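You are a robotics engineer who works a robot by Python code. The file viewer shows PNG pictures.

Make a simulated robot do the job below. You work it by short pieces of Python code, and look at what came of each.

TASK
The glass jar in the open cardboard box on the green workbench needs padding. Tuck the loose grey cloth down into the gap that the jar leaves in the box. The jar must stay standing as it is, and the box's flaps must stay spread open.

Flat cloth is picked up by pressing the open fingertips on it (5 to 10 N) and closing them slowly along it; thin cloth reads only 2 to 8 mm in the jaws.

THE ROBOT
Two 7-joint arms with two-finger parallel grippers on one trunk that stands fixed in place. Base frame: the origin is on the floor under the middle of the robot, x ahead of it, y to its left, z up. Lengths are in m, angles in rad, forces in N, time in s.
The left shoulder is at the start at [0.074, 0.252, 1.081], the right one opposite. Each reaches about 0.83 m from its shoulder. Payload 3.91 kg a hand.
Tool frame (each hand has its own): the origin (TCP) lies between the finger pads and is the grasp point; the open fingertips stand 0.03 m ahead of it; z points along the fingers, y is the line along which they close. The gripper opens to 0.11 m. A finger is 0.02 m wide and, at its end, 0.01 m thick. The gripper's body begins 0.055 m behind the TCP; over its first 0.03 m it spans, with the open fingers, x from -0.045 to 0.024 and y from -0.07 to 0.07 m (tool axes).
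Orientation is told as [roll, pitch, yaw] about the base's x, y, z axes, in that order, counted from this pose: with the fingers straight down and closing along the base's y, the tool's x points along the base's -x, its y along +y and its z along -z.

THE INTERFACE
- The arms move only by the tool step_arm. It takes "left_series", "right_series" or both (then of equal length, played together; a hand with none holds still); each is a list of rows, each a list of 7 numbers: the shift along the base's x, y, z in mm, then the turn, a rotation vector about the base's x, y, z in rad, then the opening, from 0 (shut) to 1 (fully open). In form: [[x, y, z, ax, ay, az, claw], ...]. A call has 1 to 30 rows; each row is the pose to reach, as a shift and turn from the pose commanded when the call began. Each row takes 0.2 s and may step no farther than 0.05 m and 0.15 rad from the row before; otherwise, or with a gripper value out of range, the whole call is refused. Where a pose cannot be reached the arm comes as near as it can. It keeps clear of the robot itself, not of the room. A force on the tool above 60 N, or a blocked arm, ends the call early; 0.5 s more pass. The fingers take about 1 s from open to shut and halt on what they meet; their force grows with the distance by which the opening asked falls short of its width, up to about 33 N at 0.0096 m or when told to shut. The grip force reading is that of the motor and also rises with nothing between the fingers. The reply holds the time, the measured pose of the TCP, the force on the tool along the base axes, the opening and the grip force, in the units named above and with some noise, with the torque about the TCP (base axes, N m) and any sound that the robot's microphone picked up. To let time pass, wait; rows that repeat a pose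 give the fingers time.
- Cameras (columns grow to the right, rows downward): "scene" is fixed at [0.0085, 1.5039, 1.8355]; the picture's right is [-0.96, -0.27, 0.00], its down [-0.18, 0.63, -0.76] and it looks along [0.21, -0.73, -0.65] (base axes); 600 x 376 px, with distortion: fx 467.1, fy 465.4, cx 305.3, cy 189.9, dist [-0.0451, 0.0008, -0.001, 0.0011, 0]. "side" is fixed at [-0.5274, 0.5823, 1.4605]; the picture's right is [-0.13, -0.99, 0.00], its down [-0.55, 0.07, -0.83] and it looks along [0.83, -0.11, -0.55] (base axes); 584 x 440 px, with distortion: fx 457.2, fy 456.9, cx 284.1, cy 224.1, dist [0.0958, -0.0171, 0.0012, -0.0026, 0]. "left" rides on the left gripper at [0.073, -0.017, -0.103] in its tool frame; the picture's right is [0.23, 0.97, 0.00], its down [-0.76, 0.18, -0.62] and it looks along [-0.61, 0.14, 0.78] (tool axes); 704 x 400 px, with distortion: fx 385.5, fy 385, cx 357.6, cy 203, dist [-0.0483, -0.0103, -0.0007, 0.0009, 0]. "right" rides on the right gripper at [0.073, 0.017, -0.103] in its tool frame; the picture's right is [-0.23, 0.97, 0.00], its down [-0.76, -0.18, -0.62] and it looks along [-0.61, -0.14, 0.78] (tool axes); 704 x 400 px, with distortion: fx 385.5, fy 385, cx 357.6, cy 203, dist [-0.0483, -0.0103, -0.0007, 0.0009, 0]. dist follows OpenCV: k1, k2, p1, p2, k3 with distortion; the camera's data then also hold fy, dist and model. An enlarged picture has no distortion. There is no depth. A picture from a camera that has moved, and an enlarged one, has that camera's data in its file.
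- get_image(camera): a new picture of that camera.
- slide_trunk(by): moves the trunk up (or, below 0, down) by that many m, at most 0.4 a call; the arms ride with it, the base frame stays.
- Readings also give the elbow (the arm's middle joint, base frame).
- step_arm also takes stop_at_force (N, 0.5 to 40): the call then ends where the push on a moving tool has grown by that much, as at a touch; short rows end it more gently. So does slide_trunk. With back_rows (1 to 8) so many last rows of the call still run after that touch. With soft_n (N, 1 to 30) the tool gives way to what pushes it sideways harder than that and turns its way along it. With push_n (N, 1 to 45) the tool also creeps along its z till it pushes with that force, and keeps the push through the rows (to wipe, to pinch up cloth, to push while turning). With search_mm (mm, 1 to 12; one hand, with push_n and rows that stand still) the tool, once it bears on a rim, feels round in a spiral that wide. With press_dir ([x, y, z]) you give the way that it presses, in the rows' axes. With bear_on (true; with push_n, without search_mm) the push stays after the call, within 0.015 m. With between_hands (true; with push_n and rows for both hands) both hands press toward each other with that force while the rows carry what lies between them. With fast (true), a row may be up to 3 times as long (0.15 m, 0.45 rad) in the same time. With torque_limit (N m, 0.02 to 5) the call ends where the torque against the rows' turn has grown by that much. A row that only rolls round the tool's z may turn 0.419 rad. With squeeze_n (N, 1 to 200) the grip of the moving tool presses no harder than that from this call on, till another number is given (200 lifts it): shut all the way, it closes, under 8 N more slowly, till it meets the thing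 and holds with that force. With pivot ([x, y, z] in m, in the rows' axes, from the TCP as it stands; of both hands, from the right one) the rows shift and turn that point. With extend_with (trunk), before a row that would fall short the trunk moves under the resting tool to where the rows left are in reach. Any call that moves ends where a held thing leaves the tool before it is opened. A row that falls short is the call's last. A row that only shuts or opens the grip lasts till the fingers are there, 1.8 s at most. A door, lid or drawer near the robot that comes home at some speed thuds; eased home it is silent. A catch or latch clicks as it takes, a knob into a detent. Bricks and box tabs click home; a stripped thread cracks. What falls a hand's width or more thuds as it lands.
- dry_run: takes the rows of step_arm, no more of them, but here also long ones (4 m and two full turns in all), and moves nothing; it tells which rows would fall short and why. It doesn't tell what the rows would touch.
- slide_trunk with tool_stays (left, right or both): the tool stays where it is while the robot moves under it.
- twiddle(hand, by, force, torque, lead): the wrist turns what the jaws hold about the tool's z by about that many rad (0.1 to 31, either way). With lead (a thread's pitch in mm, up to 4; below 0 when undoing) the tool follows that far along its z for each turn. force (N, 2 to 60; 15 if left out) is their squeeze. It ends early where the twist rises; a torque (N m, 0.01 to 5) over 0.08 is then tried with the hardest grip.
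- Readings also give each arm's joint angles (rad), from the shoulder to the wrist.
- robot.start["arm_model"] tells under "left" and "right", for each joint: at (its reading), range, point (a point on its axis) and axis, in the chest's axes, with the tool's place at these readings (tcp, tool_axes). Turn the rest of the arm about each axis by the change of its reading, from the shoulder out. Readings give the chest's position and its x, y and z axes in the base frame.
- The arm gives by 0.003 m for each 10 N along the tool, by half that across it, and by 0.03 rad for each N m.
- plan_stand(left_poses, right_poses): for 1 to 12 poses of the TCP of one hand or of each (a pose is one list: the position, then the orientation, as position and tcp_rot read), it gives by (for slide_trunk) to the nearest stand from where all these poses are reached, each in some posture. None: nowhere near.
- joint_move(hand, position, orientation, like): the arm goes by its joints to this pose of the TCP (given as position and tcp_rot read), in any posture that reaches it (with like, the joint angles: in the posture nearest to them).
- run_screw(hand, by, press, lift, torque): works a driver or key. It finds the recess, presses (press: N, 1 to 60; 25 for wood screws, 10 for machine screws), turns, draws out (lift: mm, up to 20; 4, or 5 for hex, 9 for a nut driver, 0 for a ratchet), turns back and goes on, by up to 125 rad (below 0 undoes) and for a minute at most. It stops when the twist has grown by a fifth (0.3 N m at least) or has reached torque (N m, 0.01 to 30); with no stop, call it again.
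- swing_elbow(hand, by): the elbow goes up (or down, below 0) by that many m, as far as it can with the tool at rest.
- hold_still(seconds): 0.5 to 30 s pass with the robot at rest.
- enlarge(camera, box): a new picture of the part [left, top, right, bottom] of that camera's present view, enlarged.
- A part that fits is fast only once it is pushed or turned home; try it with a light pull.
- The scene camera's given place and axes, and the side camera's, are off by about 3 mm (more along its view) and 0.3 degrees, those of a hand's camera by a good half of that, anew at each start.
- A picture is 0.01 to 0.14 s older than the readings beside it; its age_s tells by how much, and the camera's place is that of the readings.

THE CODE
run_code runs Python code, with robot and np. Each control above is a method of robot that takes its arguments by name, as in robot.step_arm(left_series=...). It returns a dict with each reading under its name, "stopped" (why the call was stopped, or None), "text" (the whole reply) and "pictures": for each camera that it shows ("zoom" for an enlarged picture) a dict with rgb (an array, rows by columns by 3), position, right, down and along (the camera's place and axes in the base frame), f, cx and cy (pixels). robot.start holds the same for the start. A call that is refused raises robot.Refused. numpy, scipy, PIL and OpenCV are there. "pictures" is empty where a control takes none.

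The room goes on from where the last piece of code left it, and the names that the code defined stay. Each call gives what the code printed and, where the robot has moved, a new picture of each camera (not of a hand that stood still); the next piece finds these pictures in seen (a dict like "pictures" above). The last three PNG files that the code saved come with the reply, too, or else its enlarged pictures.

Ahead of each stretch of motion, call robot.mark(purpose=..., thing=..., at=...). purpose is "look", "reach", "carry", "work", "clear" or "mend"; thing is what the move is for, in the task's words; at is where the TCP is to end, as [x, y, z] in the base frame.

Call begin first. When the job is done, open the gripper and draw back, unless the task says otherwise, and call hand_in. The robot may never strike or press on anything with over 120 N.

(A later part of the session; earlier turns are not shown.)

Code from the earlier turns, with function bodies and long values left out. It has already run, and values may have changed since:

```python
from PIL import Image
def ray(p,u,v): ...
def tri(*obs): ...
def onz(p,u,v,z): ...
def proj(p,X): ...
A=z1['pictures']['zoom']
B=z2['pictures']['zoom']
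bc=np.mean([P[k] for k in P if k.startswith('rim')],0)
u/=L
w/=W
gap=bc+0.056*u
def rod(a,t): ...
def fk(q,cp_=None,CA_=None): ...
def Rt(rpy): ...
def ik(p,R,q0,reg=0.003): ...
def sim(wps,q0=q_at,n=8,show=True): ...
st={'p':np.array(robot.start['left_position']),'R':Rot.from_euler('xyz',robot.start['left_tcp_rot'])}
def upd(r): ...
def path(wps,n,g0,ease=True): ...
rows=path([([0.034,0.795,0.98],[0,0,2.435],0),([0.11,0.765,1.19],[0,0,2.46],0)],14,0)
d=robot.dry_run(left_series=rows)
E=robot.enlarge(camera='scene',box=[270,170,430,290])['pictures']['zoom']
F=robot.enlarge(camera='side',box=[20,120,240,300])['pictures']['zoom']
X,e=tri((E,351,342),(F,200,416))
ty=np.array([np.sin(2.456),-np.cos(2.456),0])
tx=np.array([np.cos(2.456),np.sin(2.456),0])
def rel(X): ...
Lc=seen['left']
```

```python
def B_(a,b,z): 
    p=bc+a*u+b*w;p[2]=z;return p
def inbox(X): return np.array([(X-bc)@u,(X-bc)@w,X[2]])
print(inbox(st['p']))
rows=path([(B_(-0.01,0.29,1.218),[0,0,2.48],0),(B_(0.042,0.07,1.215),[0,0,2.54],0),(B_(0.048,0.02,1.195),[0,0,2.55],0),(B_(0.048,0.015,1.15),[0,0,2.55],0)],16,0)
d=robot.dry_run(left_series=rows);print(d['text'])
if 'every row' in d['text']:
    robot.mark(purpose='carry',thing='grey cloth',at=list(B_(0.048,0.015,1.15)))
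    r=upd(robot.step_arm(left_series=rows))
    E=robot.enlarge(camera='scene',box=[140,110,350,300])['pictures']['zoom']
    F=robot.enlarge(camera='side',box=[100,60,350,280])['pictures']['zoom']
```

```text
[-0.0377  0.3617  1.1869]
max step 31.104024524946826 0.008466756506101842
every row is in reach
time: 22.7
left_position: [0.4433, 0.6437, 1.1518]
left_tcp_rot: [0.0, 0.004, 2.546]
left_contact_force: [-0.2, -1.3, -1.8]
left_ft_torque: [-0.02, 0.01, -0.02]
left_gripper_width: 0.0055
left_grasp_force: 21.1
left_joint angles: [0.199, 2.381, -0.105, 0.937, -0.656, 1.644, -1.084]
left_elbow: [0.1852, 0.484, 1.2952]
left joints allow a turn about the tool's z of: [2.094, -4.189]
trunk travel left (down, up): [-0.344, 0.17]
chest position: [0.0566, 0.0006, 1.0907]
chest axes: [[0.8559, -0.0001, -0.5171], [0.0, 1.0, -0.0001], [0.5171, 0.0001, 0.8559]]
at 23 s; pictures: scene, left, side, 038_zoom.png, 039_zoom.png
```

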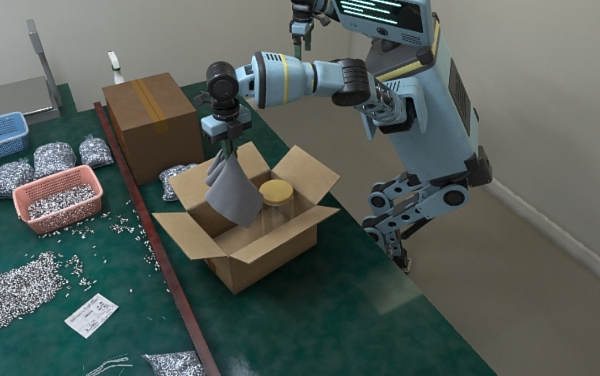

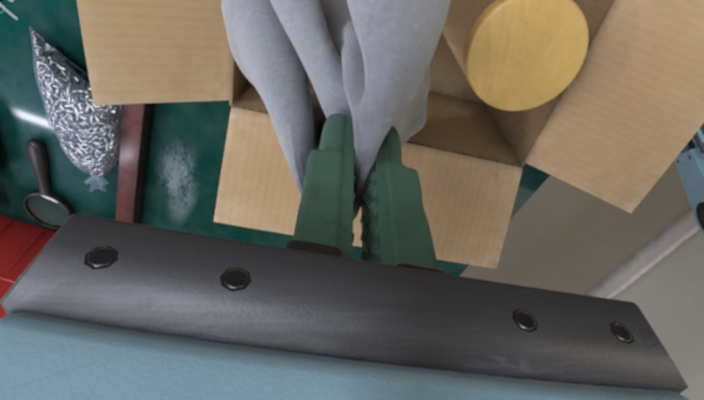

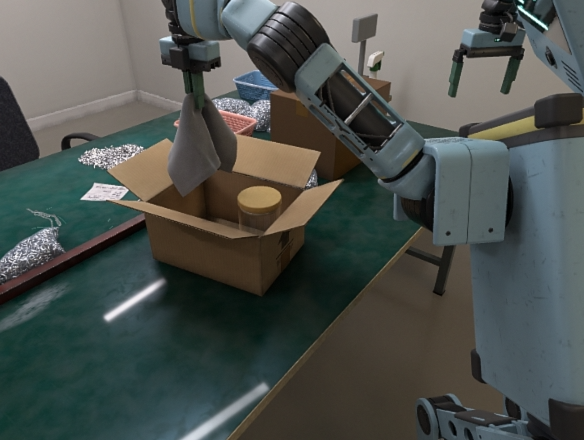

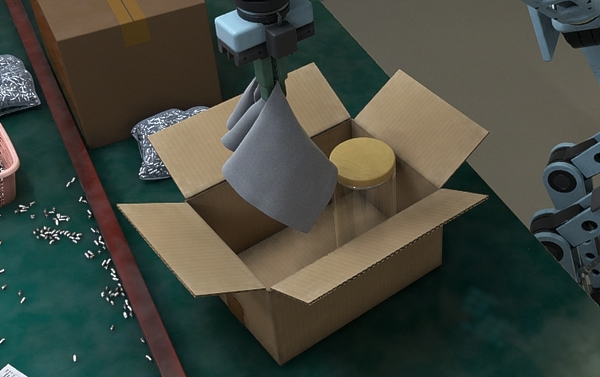

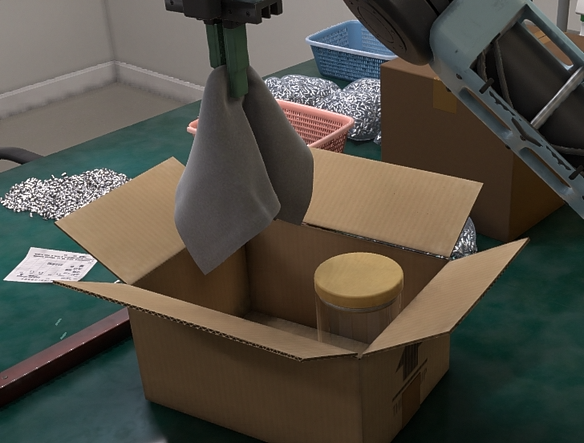

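```python
rows=path([(B_(0.05,0.014,1.02),[0,0,2.55],0),(B_(0.056,0.012,0.89),[0,0,2.55],0)],14,0)
d=robot.dry_run(left_series=rows);print(d['text'])
if 'every row' in d['text']:
    robot.mark(purpose='carry',thing='grey cloth',at=list(B_(0.056,0.012,0.89)))
    r=upd(robot.step_arm(left_series=rows));print(inbox(st['p']))
    E=robot.enlarge(camera='scene',box=[140,110,350,300])['pictures']['zoom']
    F=robot.enlarge(camera='side',box=[100,80,350,300])['pictures']['zoom']
```

```text
max step 21.93218641257874 0.0012952365257018514
every row is in reach
time: 28.5
left_position: [0.4553, 0.6464, 0.8891]
left_tcp_rot: [-0.001, 0.004, 2.553]
left_contact_force: [0.1, -0.4, 0.6]
left_ft_torque: [0.0, 0.04, -0.05]
left_gripper_width: 0.0055
left_grasp_force: 21.1
left_joint angles: [-0.051, 2.157, -0.129, 1.292, -0.777, 1.051, -0.939]
left_elbow: [0.2008, 0.5298, 1.2149]
left joints allow a turn about the tool's z of: [2.269, -4.363]
trunk travel left (down, up): [-0.344, 0.17]
chest position: [0.0568, 0.0006, 1.0904]
chest axes: [[0.8556, 0.0, -0.5176], [0.0, 1.0, -0.0001], [0.5176, 0.0001, 0.8556]]
[0.0572 0.0099 0.8891]
at 28 s; pictures: scene, left, side, 043_zoom.png, 044_zoom.png
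```

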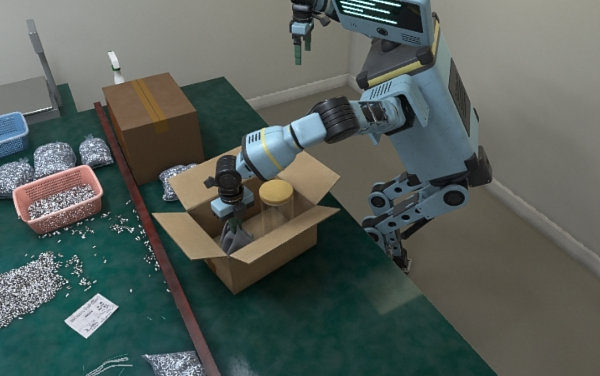

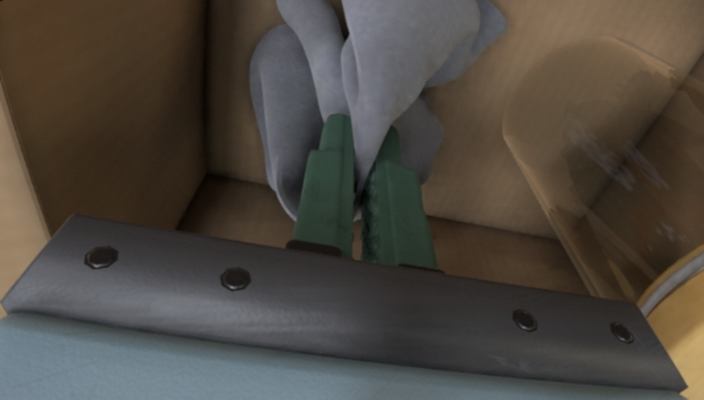

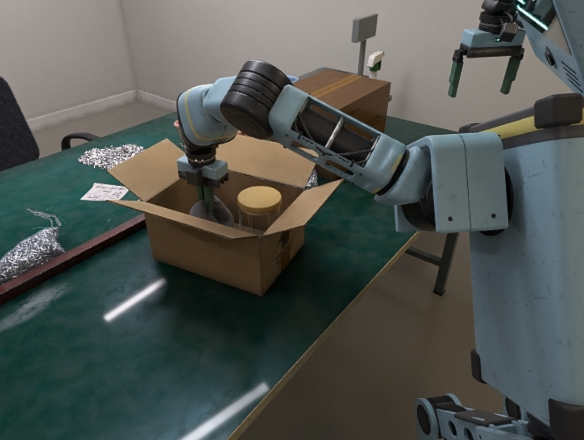

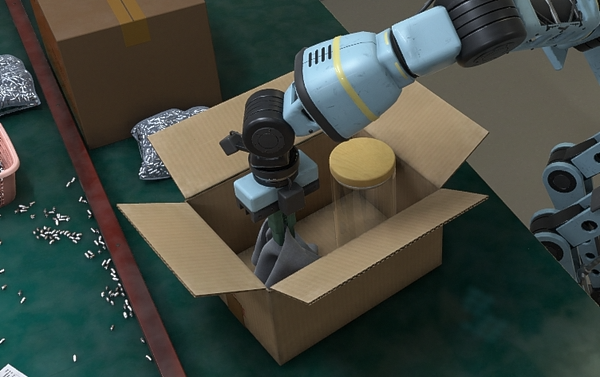

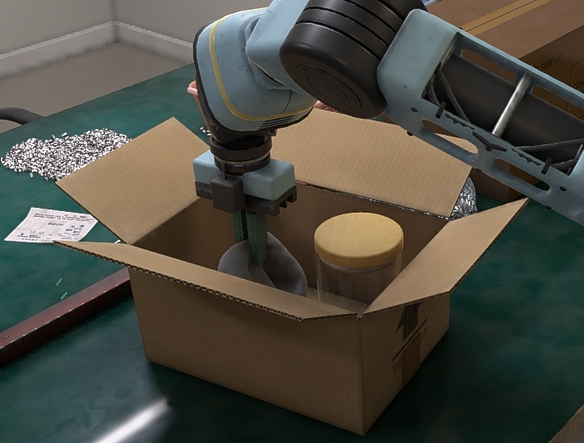

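```python
tgt=B_(0.052,0.012,0.82)
robot.mark(purpose='work',thing='grey cloth',at=list(tgt))
rows=path([(tgt,[0,0,2.55],0)],10,0,ease=False)
r=upd(robot.step_arm(left_series=rows,stop_at_force=7));print(inbox(st['p']))
E=robot.enlarge(camera='scene',box=[140,110,350,300])['pictures']['zoom']
F=robot.enlarge(camera='side',box=[100,80,350,300])['pictures']['zoom']
```

```text
max step 6.93280071973155 0.000510019469399604
time: 31.7
left_position: [0.4495, 0.6439, 0.8211]
left_tcp_rot: [0.007, -0.004, 2.552]
left_contact_force: [-0.2, 1.2, 1.6]
left_ft_torque: [0.0, 0.02, 0.0]
left_gripper_width: 0.0055
left_grasp_force: 21.8
left_joint angles: [-0.237, 2.117, -0.059, 1.286, -0.787, 0.925, -0.935]
left_elbow: [0.2164, 0.5329, 1.1806]
left joints allow a turn about the tool's z of: [2.269, -4.538]
trunk travel left (down, up): [-0.344, 0.17]
chest position: [0.0566, 0.0003, 1.0904]
chest axes: [[0.8557, 0.0001, -0.5174], [0.0, 1.0, 0.0002], [0.5174, -0.0001, 0.8557]]
[0.0518 0.0133 0.8211]
at 32 s; pictures: scene, left, side, 047_zoom.png, 048_zoom.png
```

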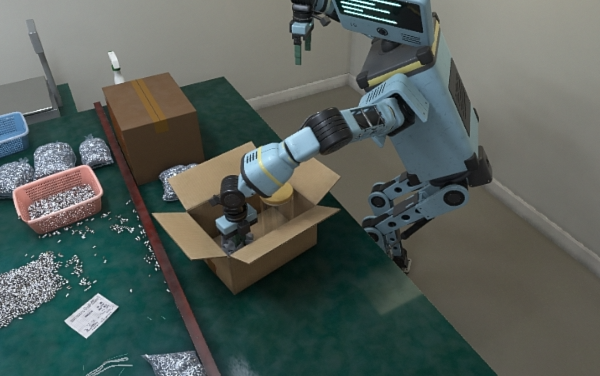

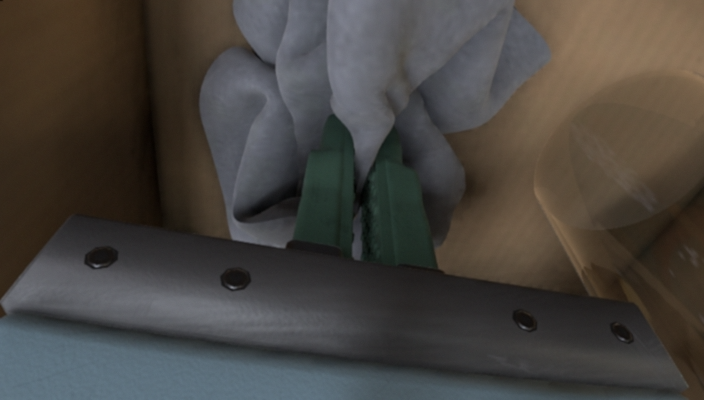

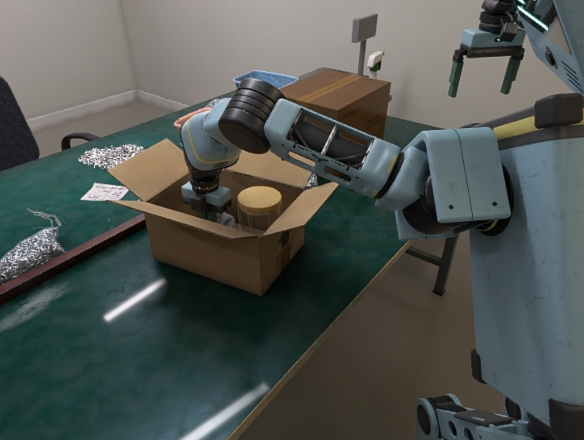

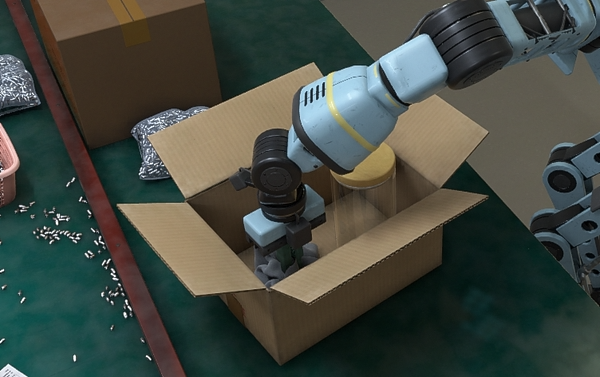

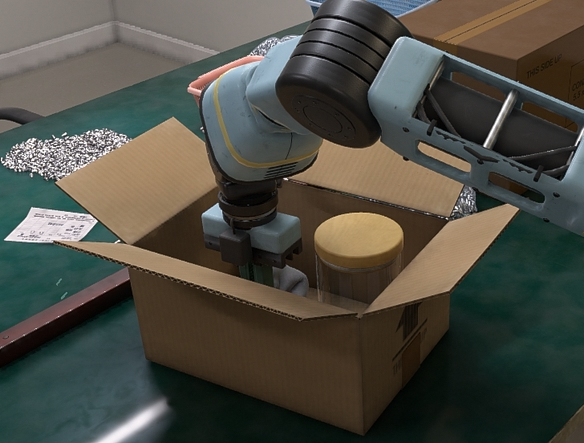

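```python
tgt=B_(0.052,0.012,1.10)
robot.mark(purpose='clear',thing='grey cloth',at=list(tgt))
rows=[[0,0,0,0,0,0,0.2],[0,0,0,0,0,0,0.38]]+path([(B_(0.053,0.013,0.93),[0,0,2.55],0.42),(tgt,[0,0,2.55],1.0)],14,0.38)
r=upd(robot.step_arm(left_series=rows));print(inbox(st['p']))
E=robot.enlarge(camera='scene',box=[140,130,350,300])['pictures']['zoom']
F=robot.enlarge(camera='side',box=[100,120,350,310])['pictures']['zoom']
```

```text
max step 23.34082665384054 0.002315866245349389
time: 35.8
left_position: [0.4518, 0.6421, 1.1002]
left_tcp_rot: [-0.006, 0.0, 2.551]
left_contact_force: [-0.1, 0.6, 0.7]
left_ft_torque: [0.0, 0.0, -0.03]
left_gripper_width: 0.1097
left_grasp_force: 0.0
left_joint angles: [0.195, 2.337, -0.12, 1.07, -0.689, 1.51, -1.023]
left_elbow: [0.1793, 0.4971, 1.2845]
left joints allow a turn about the tool's z of: [2.094, -4.189]
trunk travel left (down, up): [-0.344, 0.17]
chest position: [0.0566, 0.0004, 1.091]
chest axes: [[0.8561, 0.0, -0.5169], [0.0, 1.0, 0.0001], [0.5169, 0.0, 0.8561]]
[0.0516 0.0104 1.1002]
at 36 s; pictures: scene, left, side, 051_zoom.png, 052_zoom.png
```

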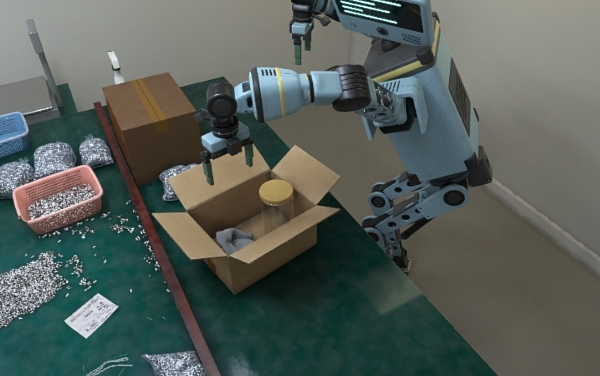

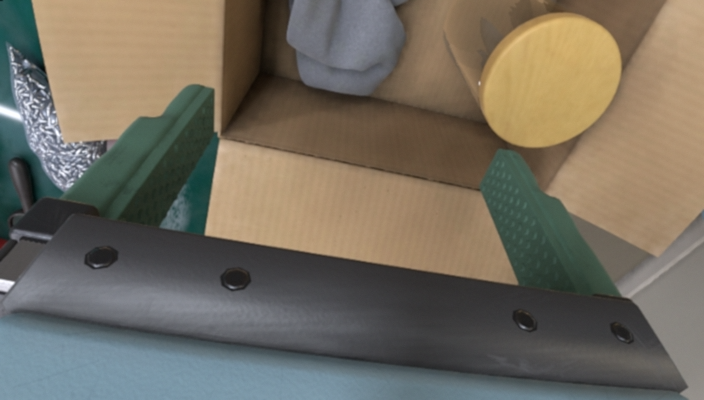

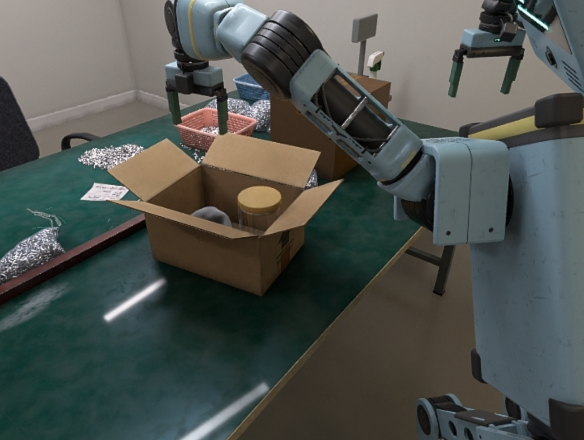

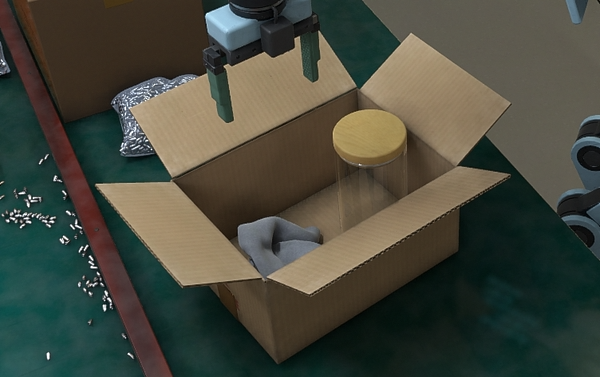

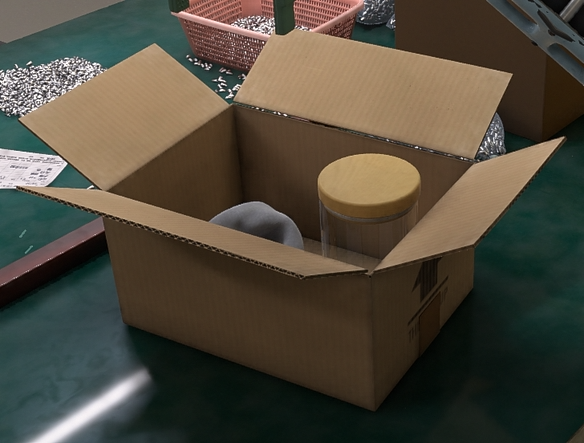

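```python
for a,b in [((275,220),(255,203)),((275,230),(255,203)),((245,228),(240,205))]:
    X,e=tri((E,*a),(F,*b));print(inbox(X),e)
print('lid',inbox(tri((E,369,132),(F,369,177))[0]))
E2=robot.enlarge(camera='scene',box=[195,200,300,270])['pictures']['zoom']
Image.fromarray(E2['rgb']).save('cloth.png')
Image.fromarray(np.clip(np.abs(E['rgb'].astype(int)-A['rgb'])*3,0,255).astype('uint8')).save('d1.png')
Image.fromarray(np.clip(np.abs(F['rgb'].astype(int)-B['rgb'])*3,0,255).astype('uint8')).save('d2.png')
```

```text
[ 0.063  -0.0132  0.8523] [0.0027, 0.0027]
[ 0.0667 -0.0118  0.8455] [0.0091, 0.0091]
[ 0.0967 -0.0354  0.834 ] [0.003, 0.003]
lid [-0.0891  0.0006  0.932 ]
at 36 s; pictures: cloth.png, d1.png, d2.png
```

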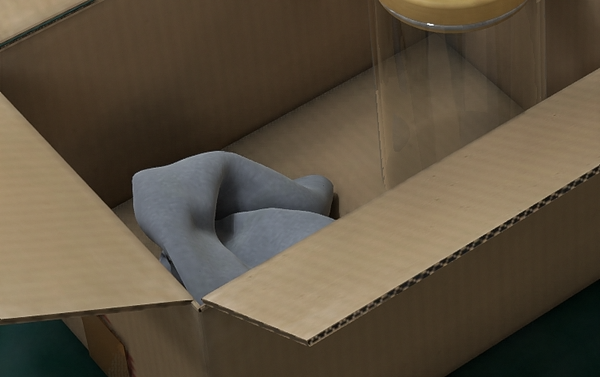

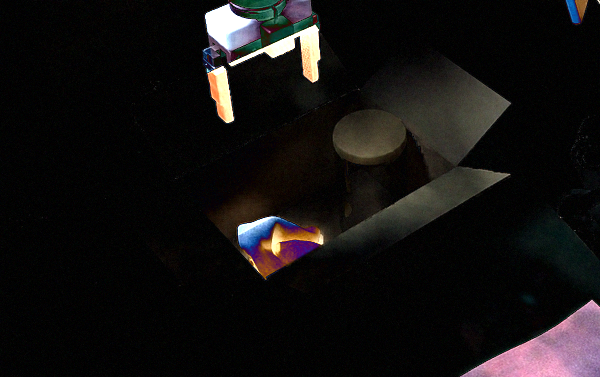

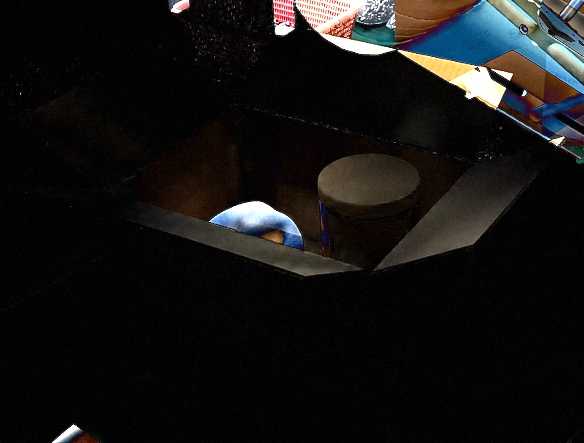

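Request:
hand_in()

```text
Handed in.
```

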